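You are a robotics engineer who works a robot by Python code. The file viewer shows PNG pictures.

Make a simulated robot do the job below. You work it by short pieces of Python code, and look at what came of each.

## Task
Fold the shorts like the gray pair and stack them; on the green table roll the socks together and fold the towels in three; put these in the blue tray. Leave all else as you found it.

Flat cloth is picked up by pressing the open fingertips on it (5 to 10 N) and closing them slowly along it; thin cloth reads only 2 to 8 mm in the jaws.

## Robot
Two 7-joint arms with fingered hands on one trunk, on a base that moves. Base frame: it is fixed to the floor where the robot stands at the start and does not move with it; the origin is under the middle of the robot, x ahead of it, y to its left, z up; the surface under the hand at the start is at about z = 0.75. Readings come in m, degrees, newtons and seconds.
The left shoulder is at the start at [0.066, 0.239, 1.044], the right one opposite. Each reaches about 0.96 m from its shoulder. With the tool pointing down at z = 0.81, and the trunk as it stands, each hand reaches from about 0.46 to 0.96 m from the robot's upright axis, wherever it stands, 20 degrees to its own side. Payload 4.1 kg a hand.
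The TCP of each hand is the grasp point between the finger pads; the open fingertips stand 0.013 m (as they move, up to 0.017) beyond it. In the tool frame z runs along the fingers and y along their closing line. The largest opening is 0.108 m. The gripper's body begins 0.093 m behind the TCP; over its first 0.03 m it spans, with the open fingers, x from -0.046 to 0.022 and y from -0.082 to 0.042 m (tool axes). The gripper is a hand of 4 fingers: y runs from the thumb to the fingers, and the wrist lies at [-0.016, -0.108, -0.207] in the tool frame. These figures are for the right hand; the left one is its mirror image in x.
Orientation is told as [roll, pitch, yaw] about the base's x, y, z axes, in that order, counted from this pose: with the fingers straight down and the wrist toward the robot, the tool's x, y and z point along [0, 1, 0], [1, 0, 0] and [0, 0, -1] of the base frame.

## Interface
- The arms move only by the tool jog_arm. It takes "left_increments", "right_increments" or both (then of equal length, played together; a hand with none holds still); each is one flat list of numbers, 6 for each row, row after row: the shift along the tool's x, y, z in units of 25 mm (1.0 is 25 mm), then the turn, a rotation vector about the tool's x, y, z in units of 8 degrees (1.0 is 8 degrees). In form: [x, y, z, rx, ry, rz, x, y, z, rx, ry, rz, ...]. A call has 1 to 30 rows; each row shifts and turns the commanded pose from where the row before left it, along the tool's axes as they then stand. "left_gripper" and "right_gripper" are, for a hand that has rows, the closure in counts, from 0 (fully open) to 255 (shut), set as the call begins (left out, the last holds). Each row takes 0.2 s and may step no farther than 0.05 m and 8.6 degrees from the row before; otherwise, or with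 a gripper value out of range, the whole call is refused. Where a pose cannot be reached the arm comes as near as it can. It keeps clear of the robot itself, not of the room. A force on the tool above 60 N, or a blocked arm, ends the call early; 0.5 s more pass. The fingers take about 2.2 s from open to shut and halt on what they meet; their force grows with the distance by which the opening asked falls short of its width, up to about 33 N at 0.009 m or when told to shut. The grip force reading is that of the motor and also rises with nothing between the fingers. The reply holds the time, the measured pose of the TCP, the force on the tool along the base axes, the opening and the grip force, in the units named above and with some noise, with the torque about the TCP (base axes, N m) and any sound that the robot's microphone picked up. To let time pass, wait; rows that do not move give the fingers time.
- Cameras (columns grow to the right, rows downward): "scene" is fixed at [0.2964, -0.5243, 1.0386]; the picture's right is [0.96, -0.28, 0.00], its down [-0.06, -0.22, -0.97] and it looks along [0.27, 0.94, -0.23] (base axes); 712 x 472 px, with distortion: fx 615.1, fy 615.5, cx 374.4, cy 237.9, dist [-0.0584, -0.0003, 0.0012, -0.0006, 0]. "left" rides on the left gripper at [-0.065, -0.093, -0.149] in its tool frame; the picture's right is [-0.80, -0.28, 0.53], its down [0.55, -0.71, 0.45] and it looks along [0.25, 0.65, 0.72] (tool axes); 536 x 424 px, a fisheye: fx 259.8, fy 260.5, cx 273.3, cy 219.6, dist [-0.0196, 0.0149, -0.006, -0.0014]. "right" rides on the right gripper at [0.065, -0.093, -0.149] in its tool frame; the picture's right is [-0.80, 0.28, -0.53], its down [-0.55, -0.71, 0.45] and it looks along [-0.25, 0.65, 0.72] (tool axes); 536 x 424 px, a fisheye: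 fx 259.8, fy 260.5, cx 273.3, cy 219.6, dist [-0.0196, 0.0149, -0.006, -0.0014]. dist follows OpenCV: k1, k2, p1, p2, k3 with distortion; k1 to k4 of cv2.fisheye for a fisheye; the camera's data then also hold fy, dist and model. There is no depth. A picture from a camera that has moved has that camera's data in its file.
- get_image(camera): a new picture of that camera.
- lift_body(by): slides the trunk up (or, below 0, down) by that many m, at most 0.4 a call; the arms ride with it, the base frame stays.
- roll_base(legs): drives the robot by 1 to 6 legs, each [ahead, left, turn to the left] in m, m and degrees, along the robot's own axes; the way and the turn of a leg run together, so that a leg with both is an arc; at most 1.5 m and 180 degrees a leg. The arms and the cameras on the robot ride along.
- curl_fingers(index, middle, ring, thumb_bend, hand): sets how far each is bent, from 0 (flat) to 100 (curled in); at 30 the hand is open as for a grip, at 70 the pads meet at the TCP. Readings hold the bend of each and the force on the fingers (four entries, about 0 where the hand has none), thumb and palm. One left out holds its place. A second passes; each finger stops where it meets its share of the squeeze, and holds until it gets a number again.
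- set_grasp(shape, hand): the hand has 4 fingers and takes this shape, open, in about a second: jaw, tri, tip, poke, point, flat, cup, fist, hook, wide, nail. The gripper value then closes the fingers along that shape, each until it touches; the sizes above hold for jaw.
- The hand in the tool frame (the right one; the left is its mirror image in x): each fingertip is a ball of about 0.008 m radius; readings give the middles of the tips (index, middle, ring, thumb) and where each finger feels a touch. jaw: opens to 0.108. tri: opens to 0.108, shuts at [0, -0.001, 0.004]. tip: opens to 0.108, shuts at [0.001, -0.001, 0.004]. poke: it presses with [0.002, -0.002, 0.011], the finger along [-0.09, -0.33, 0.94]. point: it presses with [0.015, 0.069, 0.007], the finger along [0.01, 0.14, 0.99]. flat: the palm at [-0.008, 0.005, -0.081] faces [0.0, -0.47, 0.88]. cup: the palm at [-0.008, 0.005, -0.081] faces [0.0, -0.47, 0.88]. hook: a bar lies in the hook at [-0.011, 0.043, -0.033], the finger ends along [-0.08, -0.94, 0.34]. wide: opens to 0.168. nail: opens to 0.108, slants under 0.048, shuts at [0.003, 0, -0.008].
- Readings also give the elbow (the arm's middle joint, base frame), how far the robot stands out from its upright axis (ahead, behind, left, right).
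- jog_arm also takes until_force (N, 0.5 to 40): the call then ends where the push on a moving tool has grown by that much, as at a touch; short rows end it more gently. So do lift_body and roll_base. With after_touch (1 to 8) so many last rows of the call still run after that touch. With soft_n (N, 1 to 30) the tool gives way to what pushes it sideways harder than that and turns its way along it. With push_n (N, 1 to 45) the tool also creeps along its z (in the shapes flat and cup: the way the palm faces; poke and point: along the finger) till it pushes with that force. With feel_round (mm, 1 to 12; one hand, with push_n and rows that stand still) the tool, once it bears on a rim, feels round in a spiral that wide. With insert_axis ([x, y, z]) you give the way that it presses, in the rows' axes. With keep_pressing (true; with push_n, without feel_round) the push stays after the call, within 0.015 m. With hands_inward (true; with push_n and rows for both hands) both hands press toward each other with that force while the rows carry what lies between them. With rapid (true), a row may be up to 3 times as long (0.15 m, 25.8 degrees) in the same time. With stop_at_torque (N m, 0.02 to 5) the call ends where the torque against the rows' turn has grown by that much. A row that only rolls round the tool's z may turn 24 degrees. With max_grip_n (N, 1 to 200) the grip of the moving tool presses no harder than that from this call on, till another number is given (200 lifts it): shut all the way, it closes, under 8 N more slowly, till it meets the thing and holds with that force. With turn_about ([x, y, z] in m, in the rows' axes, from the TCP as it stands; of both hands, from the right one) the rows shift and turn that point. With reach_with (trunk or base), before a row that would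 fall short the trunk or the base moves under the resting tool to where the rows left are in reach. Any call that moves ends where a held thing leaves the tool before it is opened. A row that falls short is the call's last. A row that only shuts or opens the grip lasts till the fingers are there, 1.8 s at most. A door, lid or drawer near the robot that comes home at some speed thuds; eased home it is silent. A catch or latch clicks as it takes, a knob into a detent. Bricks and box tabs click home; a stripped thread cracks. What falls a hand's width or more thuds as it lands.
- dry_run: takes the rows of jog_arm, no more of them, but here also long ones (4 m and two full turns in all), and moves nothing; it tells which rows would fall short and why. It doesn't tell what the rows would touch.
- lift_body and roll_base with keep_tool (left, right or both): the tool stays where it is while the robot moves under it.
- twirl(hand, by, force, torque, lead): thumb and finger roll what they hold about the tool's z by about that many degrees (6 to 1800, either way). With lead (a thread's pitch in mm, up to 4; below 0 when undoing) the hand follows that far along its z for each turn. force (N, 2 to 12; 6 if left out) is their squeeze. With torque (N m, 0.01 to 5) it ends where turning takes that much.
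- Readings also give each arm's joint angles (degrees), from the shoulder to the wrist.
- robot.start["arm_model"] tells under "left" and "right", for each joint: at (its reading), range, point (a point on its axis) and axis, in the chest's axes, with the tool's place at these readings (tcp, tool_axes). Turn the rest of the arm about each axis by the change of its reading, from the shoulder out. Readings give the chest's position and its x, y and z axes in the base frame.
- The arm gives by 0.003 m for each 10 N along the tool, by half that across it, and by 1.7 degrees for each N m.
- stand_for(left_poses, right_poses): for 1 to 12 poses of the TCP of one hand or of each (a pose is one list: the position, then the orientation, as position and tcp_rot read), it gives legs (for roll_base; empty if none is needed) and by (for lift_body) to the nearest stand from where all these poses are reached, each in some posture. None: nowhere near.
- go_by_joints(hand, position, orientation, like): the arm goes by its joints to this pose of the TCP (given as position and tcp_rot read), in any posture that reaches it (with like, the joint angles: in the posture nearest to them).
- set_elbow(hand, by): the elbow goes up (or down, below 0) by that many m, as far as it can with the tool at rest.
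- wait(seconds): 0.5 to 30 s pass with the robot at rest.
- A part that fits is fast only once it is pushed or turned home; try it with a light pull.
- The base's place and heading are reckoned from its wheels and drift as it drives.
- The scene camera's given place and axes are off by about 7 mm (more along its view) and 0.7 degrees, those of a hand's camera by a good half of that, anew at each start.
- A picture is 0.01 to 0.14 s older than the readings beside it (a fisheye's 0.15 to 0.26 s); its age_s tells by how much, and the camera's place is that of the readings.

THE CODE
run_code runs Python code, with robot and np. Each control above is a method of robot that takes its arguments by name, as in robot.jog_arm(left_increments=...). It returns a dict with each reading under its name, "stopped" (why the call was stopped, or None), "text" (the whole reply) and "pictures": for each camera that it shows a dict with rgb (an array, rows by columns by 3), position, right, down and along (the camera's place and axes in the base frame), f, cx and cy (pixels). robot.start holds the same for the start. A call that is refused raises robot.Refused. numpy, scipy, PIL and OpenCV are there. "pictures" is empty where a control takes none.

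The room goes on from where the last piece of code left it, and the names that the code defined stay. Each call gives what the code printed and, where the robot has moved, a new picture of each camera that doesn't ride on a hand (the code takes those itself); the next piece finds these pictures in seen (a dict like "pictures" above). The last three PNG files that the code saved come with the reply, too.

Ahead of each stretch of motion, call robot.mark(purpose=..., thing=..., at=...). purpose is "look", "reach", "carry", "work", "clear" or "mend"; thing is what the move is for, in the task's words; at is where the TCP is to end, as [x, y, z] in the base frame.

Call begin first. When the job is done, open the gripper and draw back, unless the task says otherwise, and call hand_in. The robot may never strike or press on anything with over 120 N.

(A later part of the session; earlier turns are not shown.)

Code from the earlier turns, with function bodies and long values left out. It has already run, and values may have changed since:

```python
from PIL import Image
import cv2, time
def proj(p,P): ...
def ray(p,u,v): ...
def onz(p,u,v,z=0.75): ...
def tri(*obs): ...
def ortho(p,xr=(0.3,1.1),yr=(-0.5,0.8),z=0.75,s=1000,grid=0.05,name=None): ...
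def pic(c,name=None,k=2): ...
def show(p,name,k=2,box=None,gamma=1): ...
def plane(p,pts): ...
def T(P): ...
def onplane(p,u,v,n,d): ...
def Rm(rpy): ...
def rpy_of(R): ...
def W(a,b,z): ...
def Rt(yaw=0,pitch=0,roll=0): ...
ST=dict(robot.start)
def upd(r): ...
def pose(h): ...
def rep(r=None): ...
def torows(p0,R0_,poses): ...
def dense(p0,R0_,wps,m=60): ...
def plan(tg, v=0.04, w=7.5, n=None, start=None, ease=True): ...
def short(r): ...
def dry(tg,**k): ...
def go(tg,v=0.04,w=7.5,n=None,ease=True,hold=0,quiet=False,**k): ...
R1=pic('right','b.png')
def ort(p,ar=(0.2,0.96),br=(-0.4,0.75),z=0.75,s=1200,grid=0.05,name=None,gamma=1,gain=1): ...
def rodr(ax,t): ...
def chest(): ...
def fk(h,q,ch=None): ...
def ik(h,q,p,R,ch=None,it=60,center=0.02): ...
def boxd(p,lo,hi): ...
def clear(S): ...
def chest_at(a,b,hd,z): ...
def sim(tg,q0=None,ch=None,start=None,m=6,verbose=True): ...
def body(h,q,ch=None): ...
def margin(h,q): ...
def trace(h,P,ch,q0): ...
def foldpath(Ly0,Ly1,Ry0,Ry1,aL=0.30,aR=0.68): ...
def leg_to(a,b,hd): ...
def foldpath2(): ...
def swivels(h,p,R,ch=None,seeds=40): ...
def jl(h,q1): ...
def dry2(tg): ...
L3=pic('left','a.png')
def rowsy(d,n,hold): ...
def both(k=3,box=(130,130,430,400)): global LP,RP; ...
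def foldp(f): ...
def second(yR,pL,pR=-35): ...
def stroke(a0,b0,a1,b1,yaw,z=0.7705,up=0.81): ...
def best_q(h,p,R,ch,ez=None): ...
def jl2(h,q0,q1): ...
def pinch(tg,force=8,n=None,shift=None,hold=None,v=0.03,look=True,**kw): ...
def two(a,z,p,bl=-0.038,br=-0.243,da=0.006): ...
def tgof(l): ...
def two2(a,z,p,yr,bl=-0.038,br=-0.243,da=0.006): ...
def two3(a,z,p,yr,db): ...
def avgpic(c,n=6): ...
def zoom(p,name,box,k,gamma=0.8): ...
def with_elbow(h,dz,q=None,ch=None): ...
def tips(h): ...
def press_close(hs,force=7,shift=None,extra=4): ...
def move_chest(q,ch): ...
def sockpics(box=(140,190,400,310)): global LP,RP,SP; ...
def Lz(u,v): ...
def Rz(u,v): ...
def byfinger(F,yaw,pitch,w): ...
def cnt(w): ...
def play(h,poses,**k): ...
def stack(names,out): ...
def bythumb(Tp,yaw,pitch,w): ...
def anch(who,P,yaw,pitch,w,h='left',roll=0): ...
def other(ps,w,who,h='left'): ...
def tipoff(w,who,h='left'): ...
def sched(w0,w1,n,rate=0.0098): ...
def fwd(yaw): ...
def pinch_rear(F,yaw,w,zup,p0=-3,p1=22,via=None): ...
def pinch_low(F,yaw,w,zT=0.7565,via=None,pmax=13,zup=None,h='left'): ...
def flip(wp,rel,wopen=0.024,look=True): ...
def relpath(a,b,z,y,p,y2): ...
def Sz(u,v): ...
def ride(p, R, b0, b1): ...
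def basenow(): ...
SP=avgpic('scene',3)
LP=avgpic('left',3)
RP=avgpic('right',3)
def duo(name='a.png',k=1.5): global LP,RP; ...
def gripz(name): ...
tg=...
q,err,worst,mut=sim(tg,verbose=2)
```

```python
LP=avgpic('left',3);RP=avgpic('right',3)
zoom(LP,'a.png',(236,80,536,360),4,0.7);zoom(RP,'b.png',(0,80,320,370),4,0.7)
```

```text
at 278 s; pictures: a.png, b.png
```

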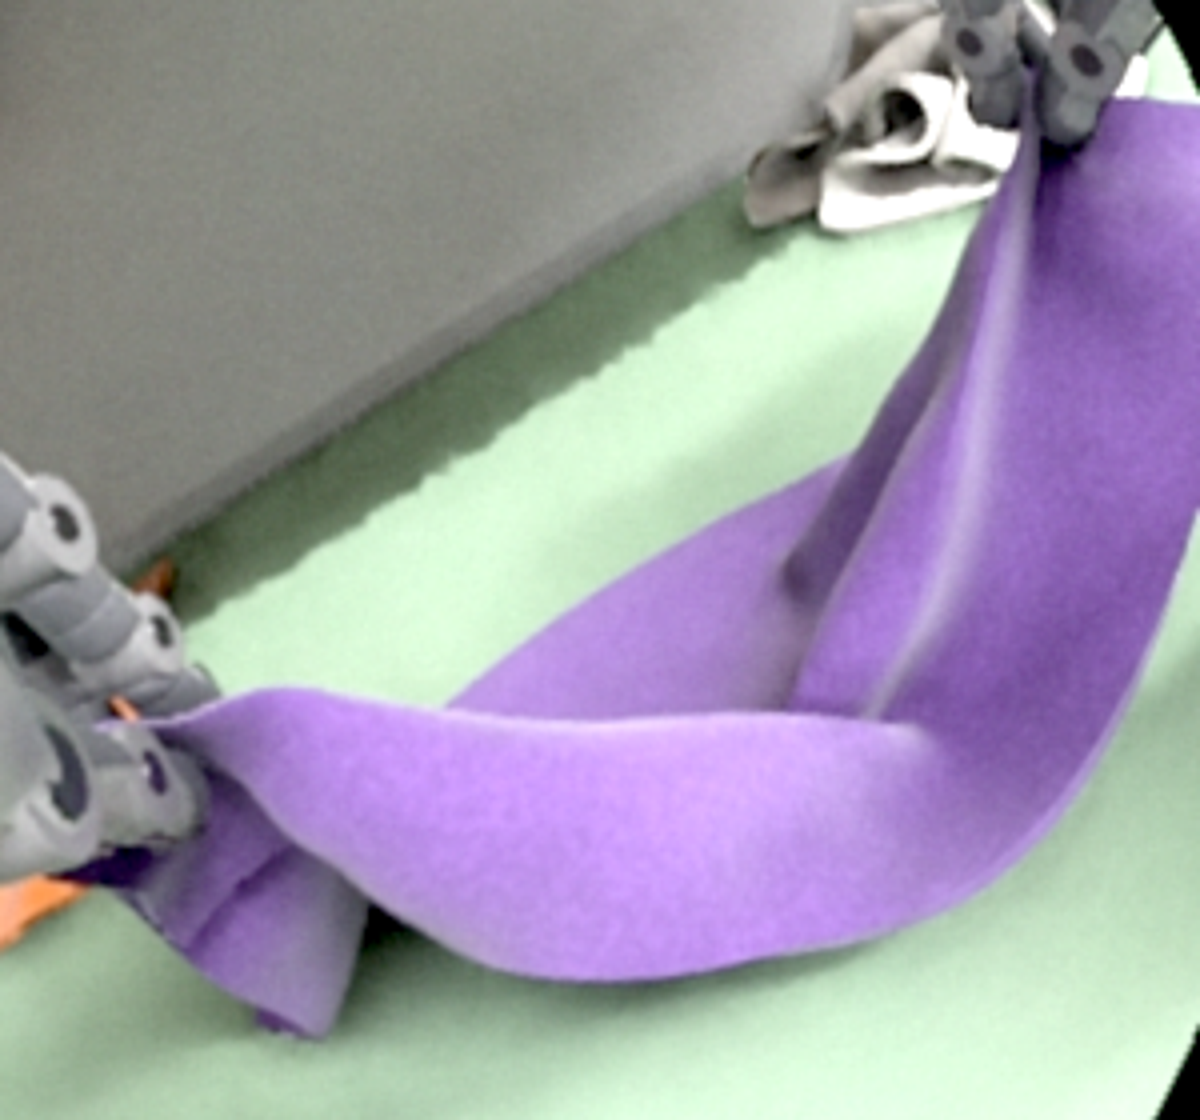

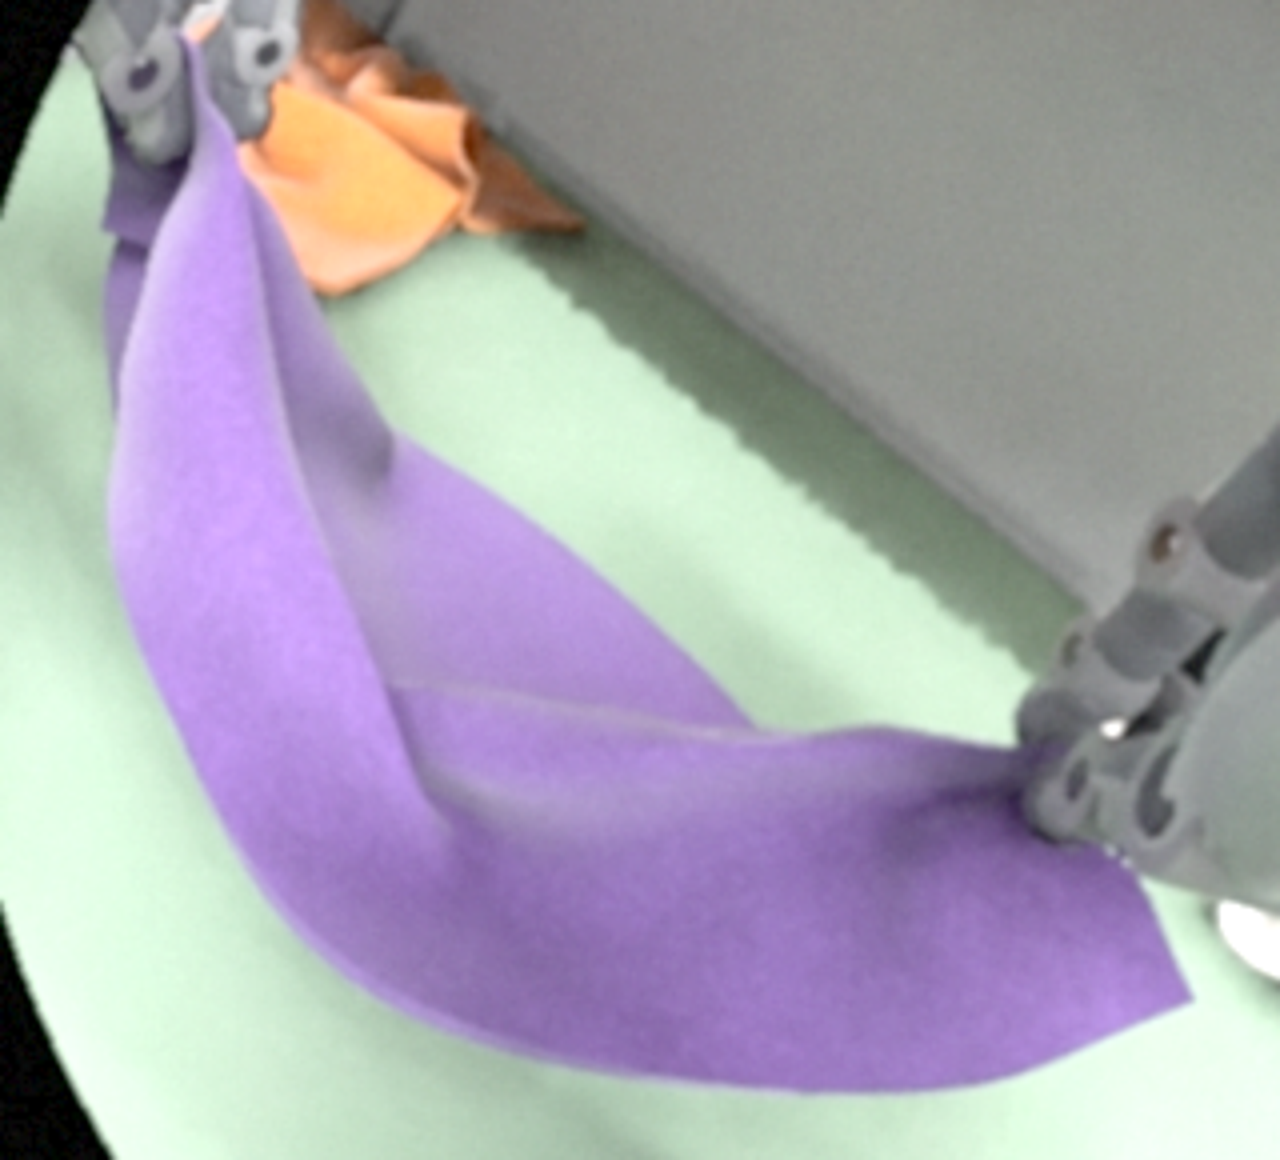

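```python
X,e=tri((LP,236+935/4,80+740/4),(RP,455/4,80+850/4));print(np.round(T(X),3),e)
pl=pose('left')[0];pr=pose('right')[0]
print(np.linalg.norm(X-pl),np.linalg.norm(X-pr),np.linalg.norm(pl-pr))
print(T(onz(LP,236+320/4,80+1035/4,0.753)),T(onz(RP,395/4,80+430/4,0.753)),T(onz(RP,750/4,80+725/4,0.753)),T(onz(LP,236+845/4,80+460/4,0.753)),T(onz(LP,236+450/4,80+705/4,0.753)))
```

```text
[0.565 0.244 0.789] [array([-0.9, -1.3]), array([-0.9,  1.4])]
0.17945829939760655 0.14686097084234467 0.23562777849820674
[0.59681216 0.43021305 0.753     ] [0.6913098  0.38524872 0.753     ] [0.70138707 0.21522303 0.753     ] [0.70238251 0.19028379 0.753     ] [0.70310941 0.36011081 0.753     ]
at 278 s; pictures: none, as the robot has not moved
```

```python
def chain(q,ch,tg,start=None):
    return sim(tg,q0=q,ch=ch,start=start,verbose=2)
q0={h:np.array(ST[h+'_joint angles']) for h in ['left','right']}
for base in [(-0.2,0,-8)]:
    ch=chest_at(base[0]+0.006,base[1],base[2],1.083)
    print('== base',base)
    tg={'left':[(W(0.55,0.03,1.0),Rt(0,-25)),(W(0.34,0.03,0.768),Rt(0,0))],'right':[(W(0.55,-0.29,1.0),Rt(0,-25)),(W(0.34,-0.29,0.768),Rt(0,0))]}
    q1,*_=chain(q0,ch,tg)
    for nm,al,ar in [('left near',0.335,0.52),('left far',0.52,0.335)]:
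        print('--',nm)
        tg={'left':[(W(al,0.04,0.83),Rt(-60,0)),(W(al,0.04,0.766),Rt(-90,0)),(W(al,-0.07,0.87),Rt(-90,20)),(W(al,-0.18,0.775),Rt(-90,40)),(W(al,-0.29,0.83),Rt(-90,0)),(W(al,-0.29,0.766),Rt(-90,0)),(W(al,-0.08,0.775),Rt(-90,-38))],
            'right':[(W(ar,-0.08,0.83),Rt(60,0)),(W(ar,0.04,0.766),Rt(90,0)),(W(ar,-0.07,0.87),Rt(90,-20)),(W(ar,-0.18,0.775),Rt(90,-38)),(W(ar,-0.29,0.83),Rt(90,0)),(W(ar,-0.29,0.766),Rt(90,0)),(W(ar,-0.08,0.775),Rt(90,40))]}
        chain(q1,ch,tg)
```

```text
== base (-0.2, 0, -8)
0 {'left': ([79, 80, -99, 127, 10, -48, 101], [0.17, 0.51, 1.16]), 'right': ([58, 22, -61, 116, 4, -104, 78], [0.18, -0.35, 0.91])}
1 {'left': ([91, 56, -89, 115, 31, -77, 102], [0.27, 0.37, 1.17]), 'right': ([59, 48, -43, 106, 29, -70, 54], [0.13, -0.5, 0.99])}
2 {'left': ([71, 50, -95, 135, 30, -89, 116], [0.27, 0.38, 1.05]), 'right': ([35, 56, -51, 129, 30, -79, 64], [0.01, -0.56, 0.92])}
err {'left': np.float64(0.0), 'right': np.float64(0.0)} clear {'left': (np.float64(0.021), 'fing-shelf', 1.0), 'right': (np.float64(0.021), 'fing-shelf', 1.0)} mutual (np.float64(0.081), 'cam/cam', 0.0)
-- left near
0 {'left': ([71, 50, -95, 135, 30, -89, 116], [0.27, 0.38, 1.04]), 'right': ([36, 56, -51, 129, 30, -79, 64], [0.01, -0.56, 0.92])}
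1 {'left': ([81, 69, -97, 135, 47, -39, 52], [0.22, 0.46, 1.14]), 'right': ([71, 31, -61, 82, 81, -59, -8], [0.21, -0.39, 1.02])}
2 {'left': ([87, 62, -108, 125, 83, -21, -4], [0.25, 0.42, 1.16]), 'right': ([77, 7, -58, 46, 96, -67, -53], [0.23, -0.23, 1.01])}
3 {'left': ([101, 43, -95, 115, 98, -52, 7], [0.29, 0.28, 1.22]), 'right': ([70, 25, -41, 62, 109, -73, -59], [0.21, -0.36, 1.0])}
4 {'left': ([97, 11, -96, 83, 99, -70, 6], [0.29, 0.08, 1.13]), 'right': ([67, 18, -12, 22, 103, -94, -94], [0.21, -0.33, 0.98])}
5 {'left': ([88, 20, -83, 94, 80, -43, 12], [0.3, 0.15, 1.09]), 'right': ([67, 32, -34, 55, 92, -93, -69], [0.19, -0.41, 1.0])}
6 {'left': ([81, 17, -85, 90, 74, -42, 11], [0.3, 0.15, 1.04]), 'right': ([65, 31, -40, 50, 94, -87, -74], [0.19, -0.4, 0.99])}
7 {'left': ([73, 55, -105, 116, 70, 18, -2], [0.26, 0.4, 1.06]), 'right': ([82, 3, -69, 41, 76, -88, -45], [0.23, -0.19, 1.03])}
err {'left': np.float64(0.0001), 'right': np.float64(0.0003)} clear {'left': (np.float64(0.038), 'palm-table', 4.0), 'right': (np.float64(0.036), 'wrist-shelf', 3.0)} mutual (np.float64(0.018), 'wrist/fore', 4.0)
-- left far
0 {'left': ([71, 50, -95, 135, 30, -89, 116], [0.27, 0.38, 1.04]), 'right': ([36, 56, -51, 129, 30, -79, 64], [0.01, -0.56, 0.92])}
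1 {'left': ([90, 57, -100, 100, 90, -29, 11], [0.27, 0.38, 1.16]), 'right': ([60, 45, -61, 125, 63, -63, 21], [0.14, -0.48, 0.98])}
2 {'left': ([74, 48, -77, 81, 114, -51, -46], [0.28, 0.36, 1.06]), 'right': ([66, 28, -69, 106, 79, -57, -12], [0.2, -0.38, 0.97])}
3 {'left': ([91, 31, -80, 70, 104, -70, -27], [0.31, 0.22, 1.13]), 'right': ([57, 47, -50, 114, 104, -54, -32], [0.13, -0.5, 0.98])}
4 {'left': ([88, -2, -81, 33, 89, -81, -31], [0.25, 0.02, 1.06]), 'right': ([34, 46, -31, 98, 124, -65, -69], [0.03, -0.52, 0.88])}
5 {'left': ([88, -4, -50, 24, 90, -65, -46], [0.25, 0.01, 1.07]), 'right': ([50, 60, -41, 109, 105, -76, -46], [0.05, -0.57, 1.0])}
6 {'left': ([81, -4, -54, 28, 90, -60, -46], [0.25, 0.03, 1.02]), 'right': ([46, 58, -45, 107, 101, -72, -50], [0.05, -0.56, 0.97])}
7 {'left': ([48, 27, -29, 71, 110, -59, -66], [0.23, 0.3, 0.88]), 'right': ([76, 26, -76, 104, 78, -90, -6], [0.22, -0.35, 1.02])}
err {'left': np.float64(0.0291), 'right': np.float64(0.0)} clear {'left': (np.float64(0.006), 'wrist-shelf', 3.0), 'right': (np.float64(0.038), 'palm-table', 7.0)} mutual (np.float64(0.065), 'cam/palm', 4.0)
at 278 s; pictures: none, as the robot has not moved
```

```python
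cp=np.array(SP['position']);print(T(cp))
cands=[]
for k,v in list(globals().items()):
    if isinstance(v,dict) and 'rgb' in v and 'position' in v: cands.append((k,v))
for k,v in robot.start['pictures'].items(): cands.append(('start_'+k,v))
best=[]
for k,v in cands:
    d=cp-np.array(v['position'])
    if np.linalg.norm(d)<0.01: continue
    ang=np.degrees(np.arccos(np.dot(d,v['along'])/np.linalg.norm(d)))
    for dz in [0,-0.2]:
        d2=d+[0,0,dz];ang=np.degrees(np.arccos(np.dot(d2,v['along'])/np.linalg.norm(d2)))
        best.append((round(ang),k,dz,np.round(proj(v,cp+[0,0,dz]))))
best.sort(key=lambda x:x[0]);print(best[:8])
```

```text
[ 0.20874549 -0.56504304  1.0386    ]
[(45, 'L3', -0.2, array([233.,  19.])), (47, 'R1', -0.2, array([279., 429.])), (49, 'R1', 0, array([337., 430.])), (57, 'L3', 0, array([195., -23.])), (62, 'R2', -0.2, array([303., 495.])), (67, 'R2', 0, array([363., 505.])), (71, 'R0', -0.2, array([434., 493.])), (71, 'start_right', -0.2, array([434., 493.]))]
at 278 s; pictures: none, as the robot has not moved
```

```python
Image.fromarray(np.hstack([L3['rgb'],R1['rgb']])).resize((1608,636),Image.BICUBIC).save('a.png')
```

```text
at 278 s; pictures: a.png
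```

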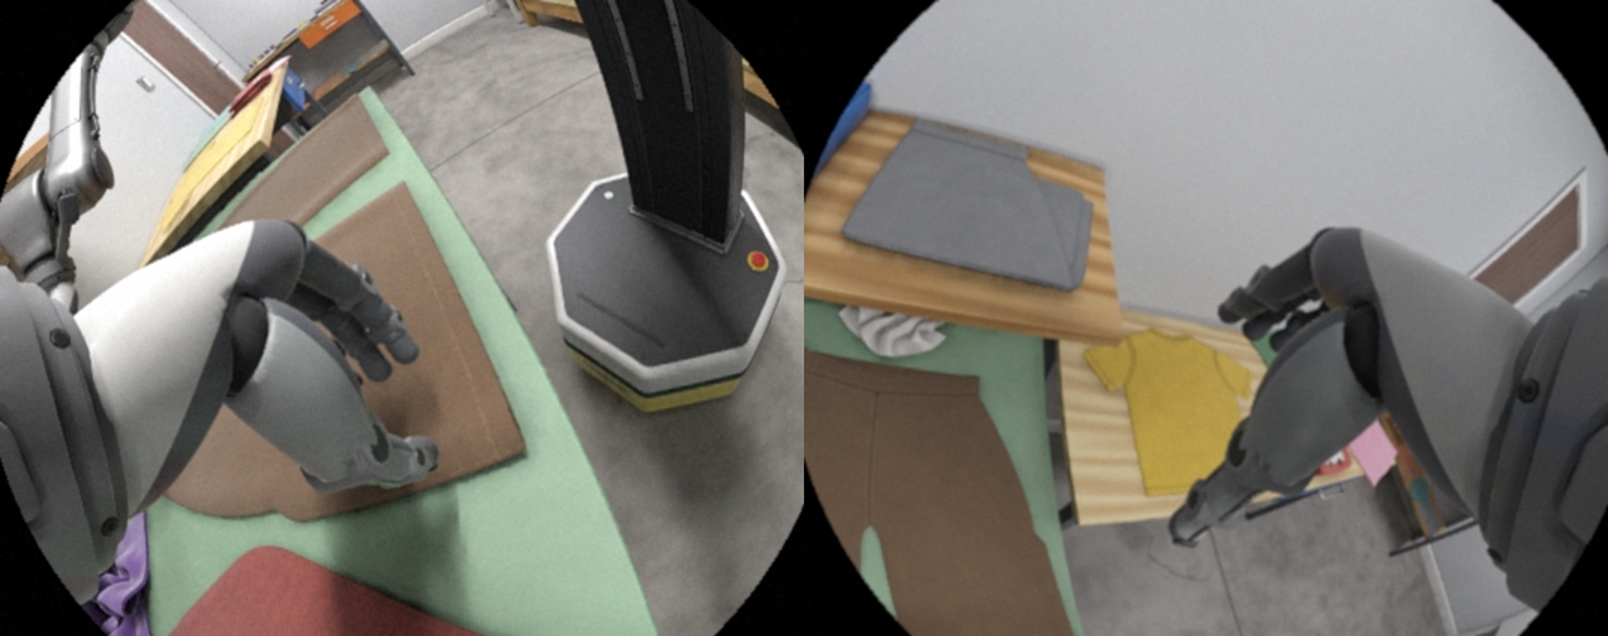

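```python
robot.mark(purpose='carry',thing='purple towel: spread it flat on the green table',at=[float(x) for x in W(0.34,0.03,0.768)])
B2=(-0.19,0.0,-4.)
r=robot.roll_base(legs=[leg_to(*B2)]);rep(r)
tg={'left':[(W(0.505,0.13,0.975),Rt(-4,-25)),(W(0.52,0.03,1.0),Rt(0,-25))],'right':[(W(0.49,-0.14,0.975),Rt(-2,-25)),(W(0.52,-0.275,1.0),Rt(0,-25))]}
q,err,worst,mut=sim(tg,verbose=2)
if min(w[0] for w in worst.values())>0.015 and mut[0]>0.02:
    go(tg,v=0.025)
    duo('a.png')
```

```text
t 279.7 stopped None
  left T [0.4815 0.2171 0.8988] rpy [  0.  -22.2 -11.2] F [-0.6, 0.4, -0.3] w 0.0 ff 32.8 elb [0.13 0.54 1.16] q [80.1, 80.0, -100.9, 126.7, 9.0, -47.9, 102.1]
  right T [ 0.4492 -0.0159  0.8983] rpy [  0.  -22.2  -5.4] F [-0.5, -0.4, -0.6] w 0.0 ff 32.6 elb [ 0.21 -0.32  0.91] q [57.8, 21.6, -61.2, 115.6, 3.5, -104.4, 78.2]
  base [-0.187, -0.034, 5.9] chest [-0.1821, -0.0286, 1.0835]
0 {'left': ([79, 80, -99, 127, 9, -48, 101], [0.13, 0.54, 1.15]), 'right': ([58, 22, -61, 116, 4, -104, 78], [0.22, -0.32, 0.91])}
1 {'left': ([85, 67, -90, 127, 23, -69, 100], [0.2, 0.48, 1.16]), 'right': ([58, 39, -49, 121, 15, -93, 69], [0.19, -0.43, 0.96])}
2 {'left': ([90, 50, -86, 118, 30, -83, 101], [0.27, 0.38, 1.16]), 'right': ([53, 57, -41, 118, 28, -75, 61], [0.13, -0.52, 1.0])}
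err {'left': np.float64(0.0), 'right': np.float64(0.0)} clear {'left': (np.float64(0.05), 'fing-shelf', 2.0), 'right': (np.float64(0.05), 'fing-shelf', 2.0)} mutual (np.float64(0.08), 'cam/cam', 0.0)
t 283.7 stopped None
  left T [0.519  0.0294 1.001 ] rpy [  0.1 -24.9   0. ] F [0.2, -0.7, -0.8] w 0.0 ff 33.2 elb [0.26 0.37 1.21] q [98.2, 51.6, -95.3, 119.6, 32.8, -78.6, 107.8]
  right T [ 0.5192 -0.2757  0.9995] rpy [  0.  -25.1  -0.2] F [0.7, -0.6, 0.9] w 0.0 ff 33.4 elb [ 0.13 -0.52  0.98] q [51.1, 54.1, -36.8, 118.8, 27.1, -77.4, 58.1]
  base [-0.187, -0.034, 5.9] chest [-0.1817, -0.0308, 1.0825]
at 284 s; pictures: scene, a.png
```

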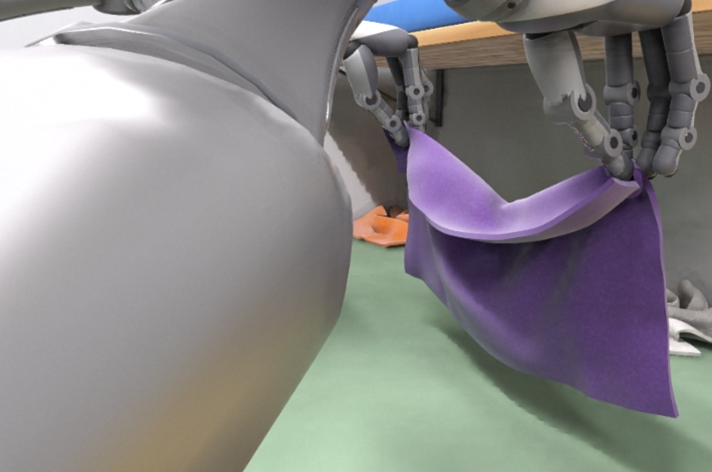

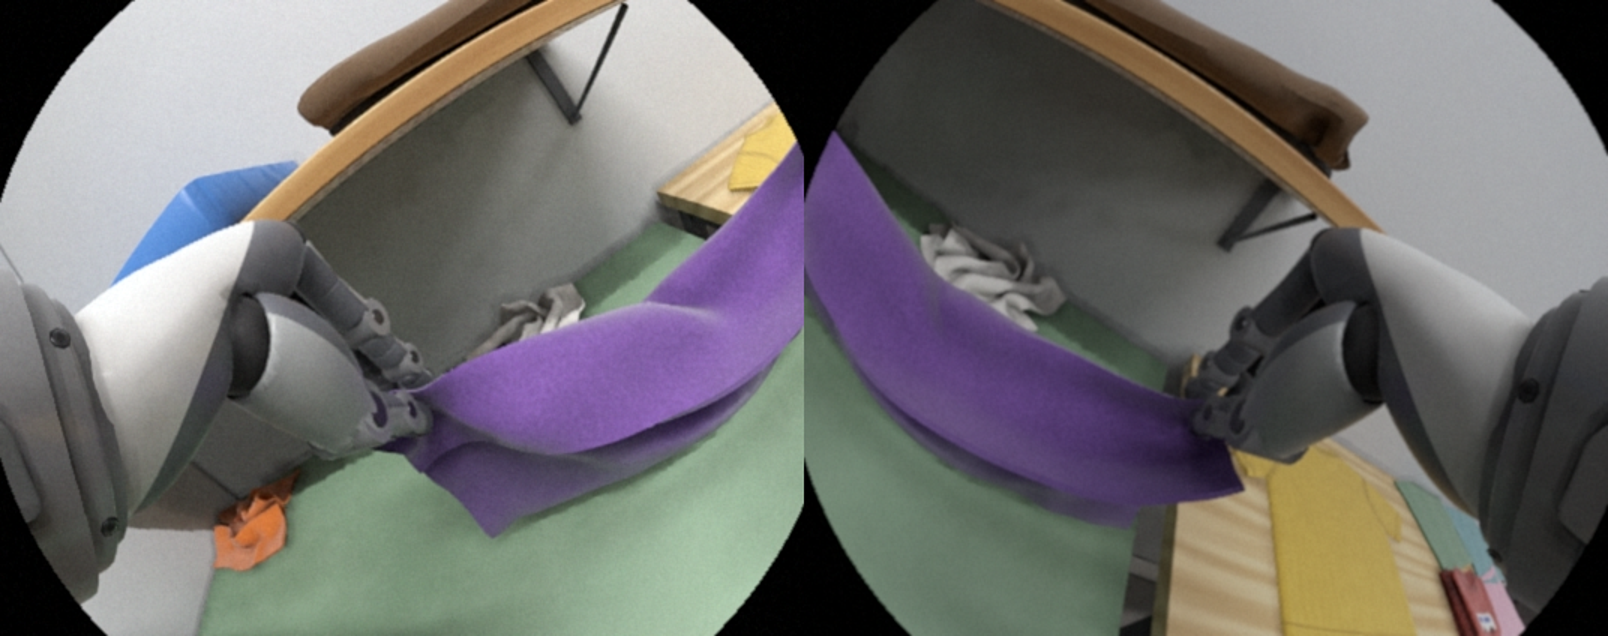

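```python
SP=pic('scene')
X,e=tri((SP,405,272),(LP,492/1.5,537/1.5));print('BL',np.round(T(X),3),e)
X2,e=tri((SP,677,416),(RP,329/1.5,526/1.5));print('BR',np.round(T(X2),3),e,np.linalg.norm(X-X2))
X,e=tri((SP,508,203),(LP,722/1.5,320/1.5),(RP,(938-804)/1.5,305/1.5));print('kink',np.round(T(X),3),e)
pl=pose('left')[0];pr=pose('right')[0]
print(np.linalg.norm(X-pl),np.linalg.norm(X-pr),np.linalg.norm(pl-pr))
X,e=tri((SP,640,186),(RP,(1243-804)/1.5,489/1.5));print('TR',np.round(T(X),3),e)
print('table right edge',T(onz(RP,(1128-804)/1.5,570/1.5,0.75)))
```

```text
BL [0.551 0.077 0.824] [array([-1.5,  0.7]), array([-0.1, -1.5])]
BR [ 0.555 -0.317  0.828] [array([ 2.4, -1.5]), array([-1.1,  0.9])] 0.39383434149453095
kink [ 0.527 -0.134  0.944] [array([-14.4,   3.2]), array([-10.6, -12.9]), array([ 4.5, 11.5])]
0.173235301441764 0.15255909458860215 0.3050646816660362
TR [ 0.499 -0.31   0.984] [array([-4.2,  4.8]), array([ 3.8, -2.9])]
table right edge [ 0.55615413 -0.35488909  0.75      ]
at 285 s; pictures: none, as the robot has not moved
```

```python
def two(wl,wr): return {'left':[(W(a,b,z),Rt(y,p)) for a,b,z,y,p in wl],'right':[(W(a,b,z),Rt(y,p)) for a,b,z,y,p in wr]}
def safe(tg,c=0.015,m=0.02,**k):
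    q,err,worst,mut=sim(tg,**k)
    ok=max(err.values())<0.004 and min(w[0] for w in worst.values())>c and mut[0]>m
    if not ok: print('NOT RUN')
    return ok
path=[(0.535,0.95,-25),(0.52,0.915,-25),(0.44,0.845,-20),(0.372,0.803,-15),(0.368,0.774,-12)]
tg=two([(a,0.047,z,0,p) for a,z,p in path],[(a,-0.275,z,0,p) for a,z,p in path])
if safe(tg,verbose=2):
    go(tg,v=0.022)
    duo('a.png')
```

```text
0 {'left': ([98, 52, -94, 120, 33, -79, 107], [0.26, 0.37, 1.2]), 'right': ([51, 54, -37, 119, 27, -77, 58], [0.13, -0.52, 0.98])}
1 {'left': ([88, 51, -92, 116, 25, -77, 105], [0.26, 0.39, 1.15]), 'right': ([49, 53, -41, 114, 22, -71, 60], [0.13, -0.51, 0.96])}
2 {'left': ([81, 50, -90, 118, 19, -80, 105], [0.26, 0.39, 1.11]), 'right': ([45, 53, -43, 116, 18, -69, 62], [0.11, -0.52, 0.94])}
3 {'left': ([72, 48, -90, 127, 15, -89, 108], [0.26, 0.4, 1.05]), 'right': ([34, 56, -45, 127, 13, -72, 67], [0.06, -0.54, 0.92])}
4 {'left': ([65, 46, -90, 134, 13, -97, 109], [0.25, 0.4, 1.0]), 'right': ([27, 59, -47, 134, 11, -75, 70], [0.02, -0.56, 0.91])}
5 {'left': ([61, 45, -88, 132, 12, -95, 107], [0.24, 0.4, 0.97]), 'right': ([27, 59, -49, 132, 12, -74, 70], [0.01, -0.56, 0.9])}
err {'left': np.float64(0.0), 'right': np.float64(0.0)} clear {'left': (np.float64(0.051), 'fing-shelf', 0.0), 'right': (np.float64(0.053), 'fing-shelf', 0.0)} mutual (np.float64(0.134), 'cam/cam', 0.0)
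t 289.1 stopped None
  left T [0.368  0.0461 0.7756] rpy [ -0.2 -12.4  -0.3] F [-0.3, -0.8, 3.5] w 0.0 ff 32.6 elb [0.27 0.38 1.06] q [77.5, 45.9, -106.1, 132.7, 16.2, -89.2, 122.8]
  right T [ 0.3664 -0.2741  0.7754] rpy [  0.  -11.9   0.4] F [0.9, 0.1, 3.1] w 0.0 ff 33.0 elb [ 0.   -0.54  0.88] q [23.1, 55.0, -43.8, 132.6, 12.0, -75.7, 64.5]
  base [-0.187, -0.034, 5.9] chest [-0.1837, -0.0311, 1.0829]
at 289 s; pictures: scene, a.png
```

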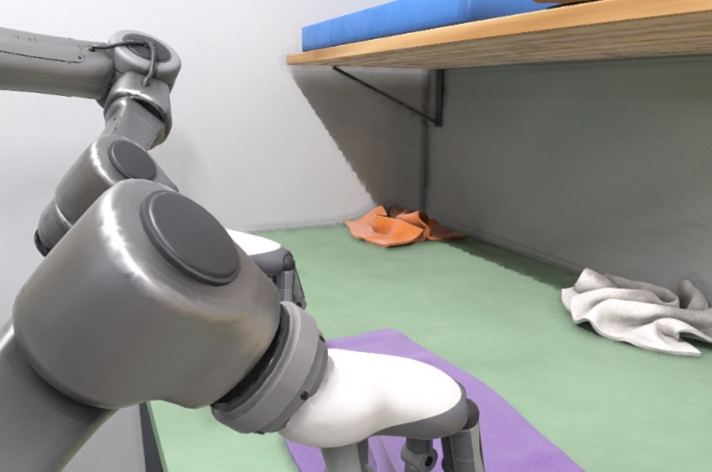

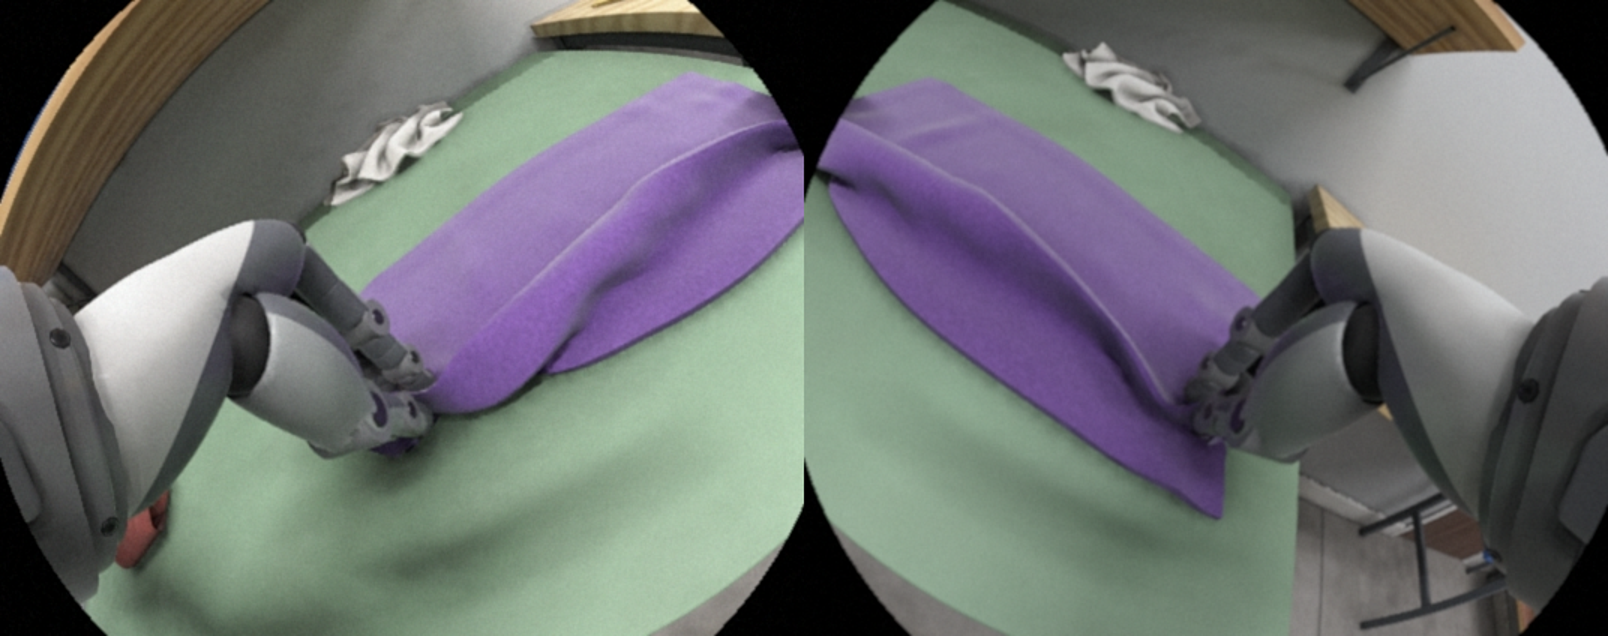

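```python
robot.mark(purpose='mend',thing='purple towel: free the tucked near left corner',at=[float(x) for x in W(0.352,0.046,0.82)])
tg=two([(0.362,0.046,0.795,0,-18),(0.352,0.046,0.822,0,-28)],[(0.3664,-0.274,0.7755,0,-12),(0.3664,-0.274,0.776,0,-12)])
if safe(tg):
    go({'left':tg['left']},v=0.02)
    duo('a.png');zoom(LP,'b.png',(190,200,400,380),5,0.7)
```

```text
err {'left': np.float64(0.0), 'right': np.float64(0.0)} clear {'left': (np.float64(0.08), 'palm-table', 0.0), 'right': (np.float64(0.078), 'palm-table', 0.8)} mutual (np.float64(0.151), 'cam/cam', 1.0)
t 291.2 stopped None
  left T [0.3535 0.0463 0.8192] rpy [  0.1 -27.4   0.1] F [-0.7, -0.6, -0.8] w 0.0 ff 33.5 elb [0.27 0.36 1.06] q [78.1, 42.6, -111.3, 137.9, 2.5, -105.7, 127.1]
  right T [ 0.3673 -0.2746  0.7755] rpy [  0.  -11.9   0.3] F [-0.6, 0.9, 1.0] w 0.0 ff 33.3 elb [ 0.   -0.54  0.88] q [23.1, 55.0, -43.8, 132.5, 12.1, -75.6, 64.4]
  base [-0.187, -0.034, 6.0] chest [-0.183, -0.031, 1.0834]
at 291 s; pictures: scene, a.png, b.png
```

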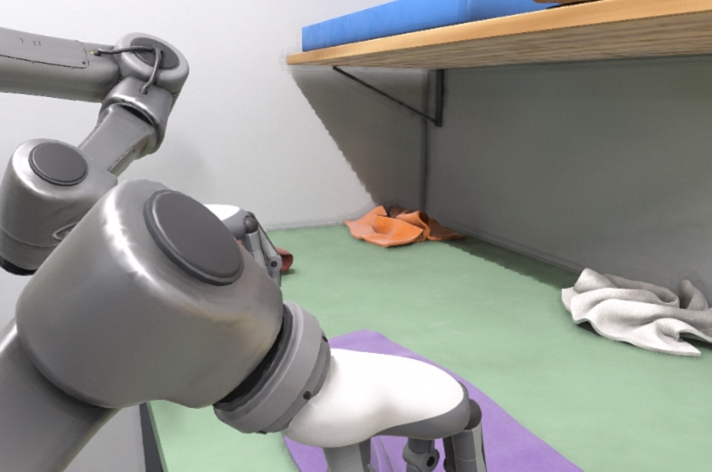

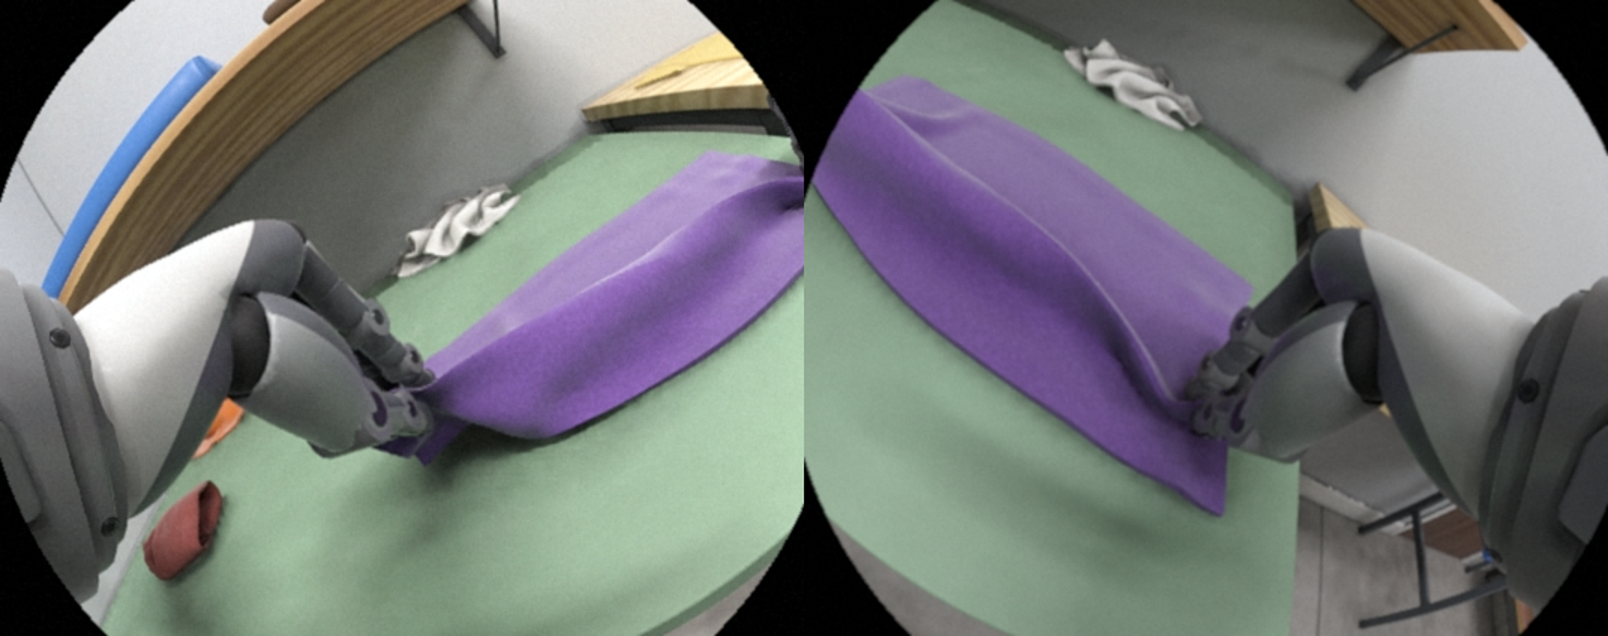

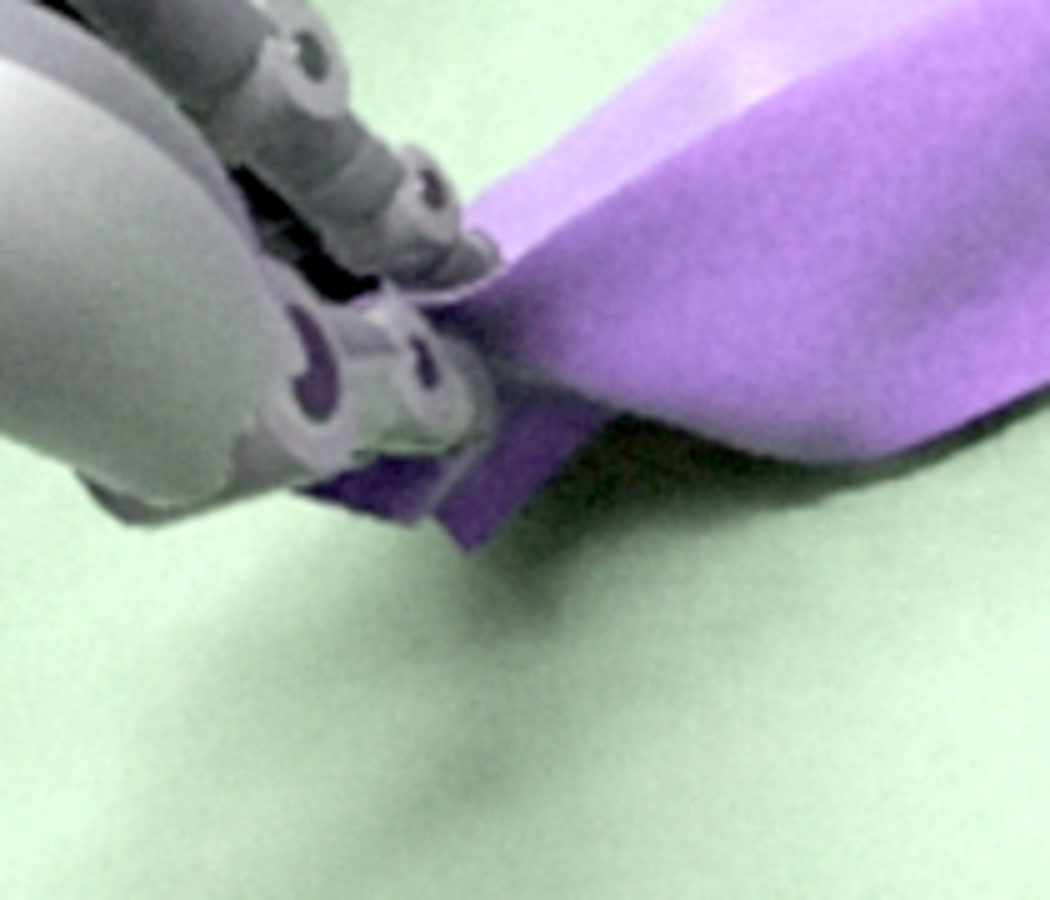

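```python
robot.mark(purpose='clear',thing='purple towel: let go, then on to its left end',at=[float(x) for x in W(0.35,0.06,0.88)])
tg=two([(0.360,0.046,0.812,0,-25),(0.366,0.046,0.806,0,-20)],[(0.367,-0.2746,0.777,0,-11),(0.367,-0.2746,0.782,0,-10)])
go(tg,n=4,quiet=True,left_gripper=cnt(0.05),right_gripper=cnt(0.05))
tg=two([(0.368,0.05,0.84,-10,-10),(0.36,0.07,0.89,-50,0)],[(0.385,-0.265,0.83,10,-5),(0.49,-0.15,0.89,50,0)])
if safe(tg,verbose=2):
    go(tg,v=0.035)
    duo('a.png')
    ort(LP,(0.22,0.64),(-0.38,0.16),z=0.753,s=1900,grid=0.05,name='b.png')
    ort(RP,(0.22,0.64),(-0.38,0.16),z=0.753,s=1900,grid=0.05,name='c.png')
```

```text
0 {'left': ([77, 45, -106, 136, 10, -98, 123], [0.27, 0.38, 1.06]), 'right': ([25, 55, -44, 133, 15, -78, 65], [0.01, -0.55, 0.88])}
1 {'left': ([77, 54, -94, 138, 23, -82, 106], [0.24, 0.42, 1.09]), 'right': ([36, 61, -43, 132, 36, -75, 57], [0.05, -0.56, 0.95])}
2 {'left': ([88, 69, -93, 135, 57, -43, 54], [0.19, 0.48, 1.18]), 'right': ([64, 49, -51, 104, 75, -66, 10], [0.19, -0.47, 1.02])}
err {'left': np.float64(0.0), 'right': np.float64(0.0)} clear {'left': (np.float64(0.111), 'palm-table', 0.0), 'right': (np.float64(0.085), 'palm-table', 0.0)} mutual (np.float64(0.151), 'cam/cam', 0.0)
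t 295.3 stopped None
  left T [0.3595 0.0697 0.8903] rpy [  0.   -0.2 -50.3] F [0.4, -0.3, 0.2] w 0.0515 ff 0.1 elb [0.19 0.46 1.24] q [102.6, 67.8, -111.9, 134.8, 50.0, -33.4, 63.9]
  right T [ 0.4916 -0.1496  0.8902] rpy [ 0.3  0.  49.8] F [-0.6, -1.1, -0.7] w 0.0503 ff 0.1 elb [ 0.19 -0.46  1.  ] q [61.4, 46.8, -46.1, 103.8, 72.9, -70.0, 9.3]
  base [-0.187, -0.034, 6.0] chest [-0.1819, -0.03, 1.0828]
at 295 s; pictures: scene, a.png, b.png, c.png
```

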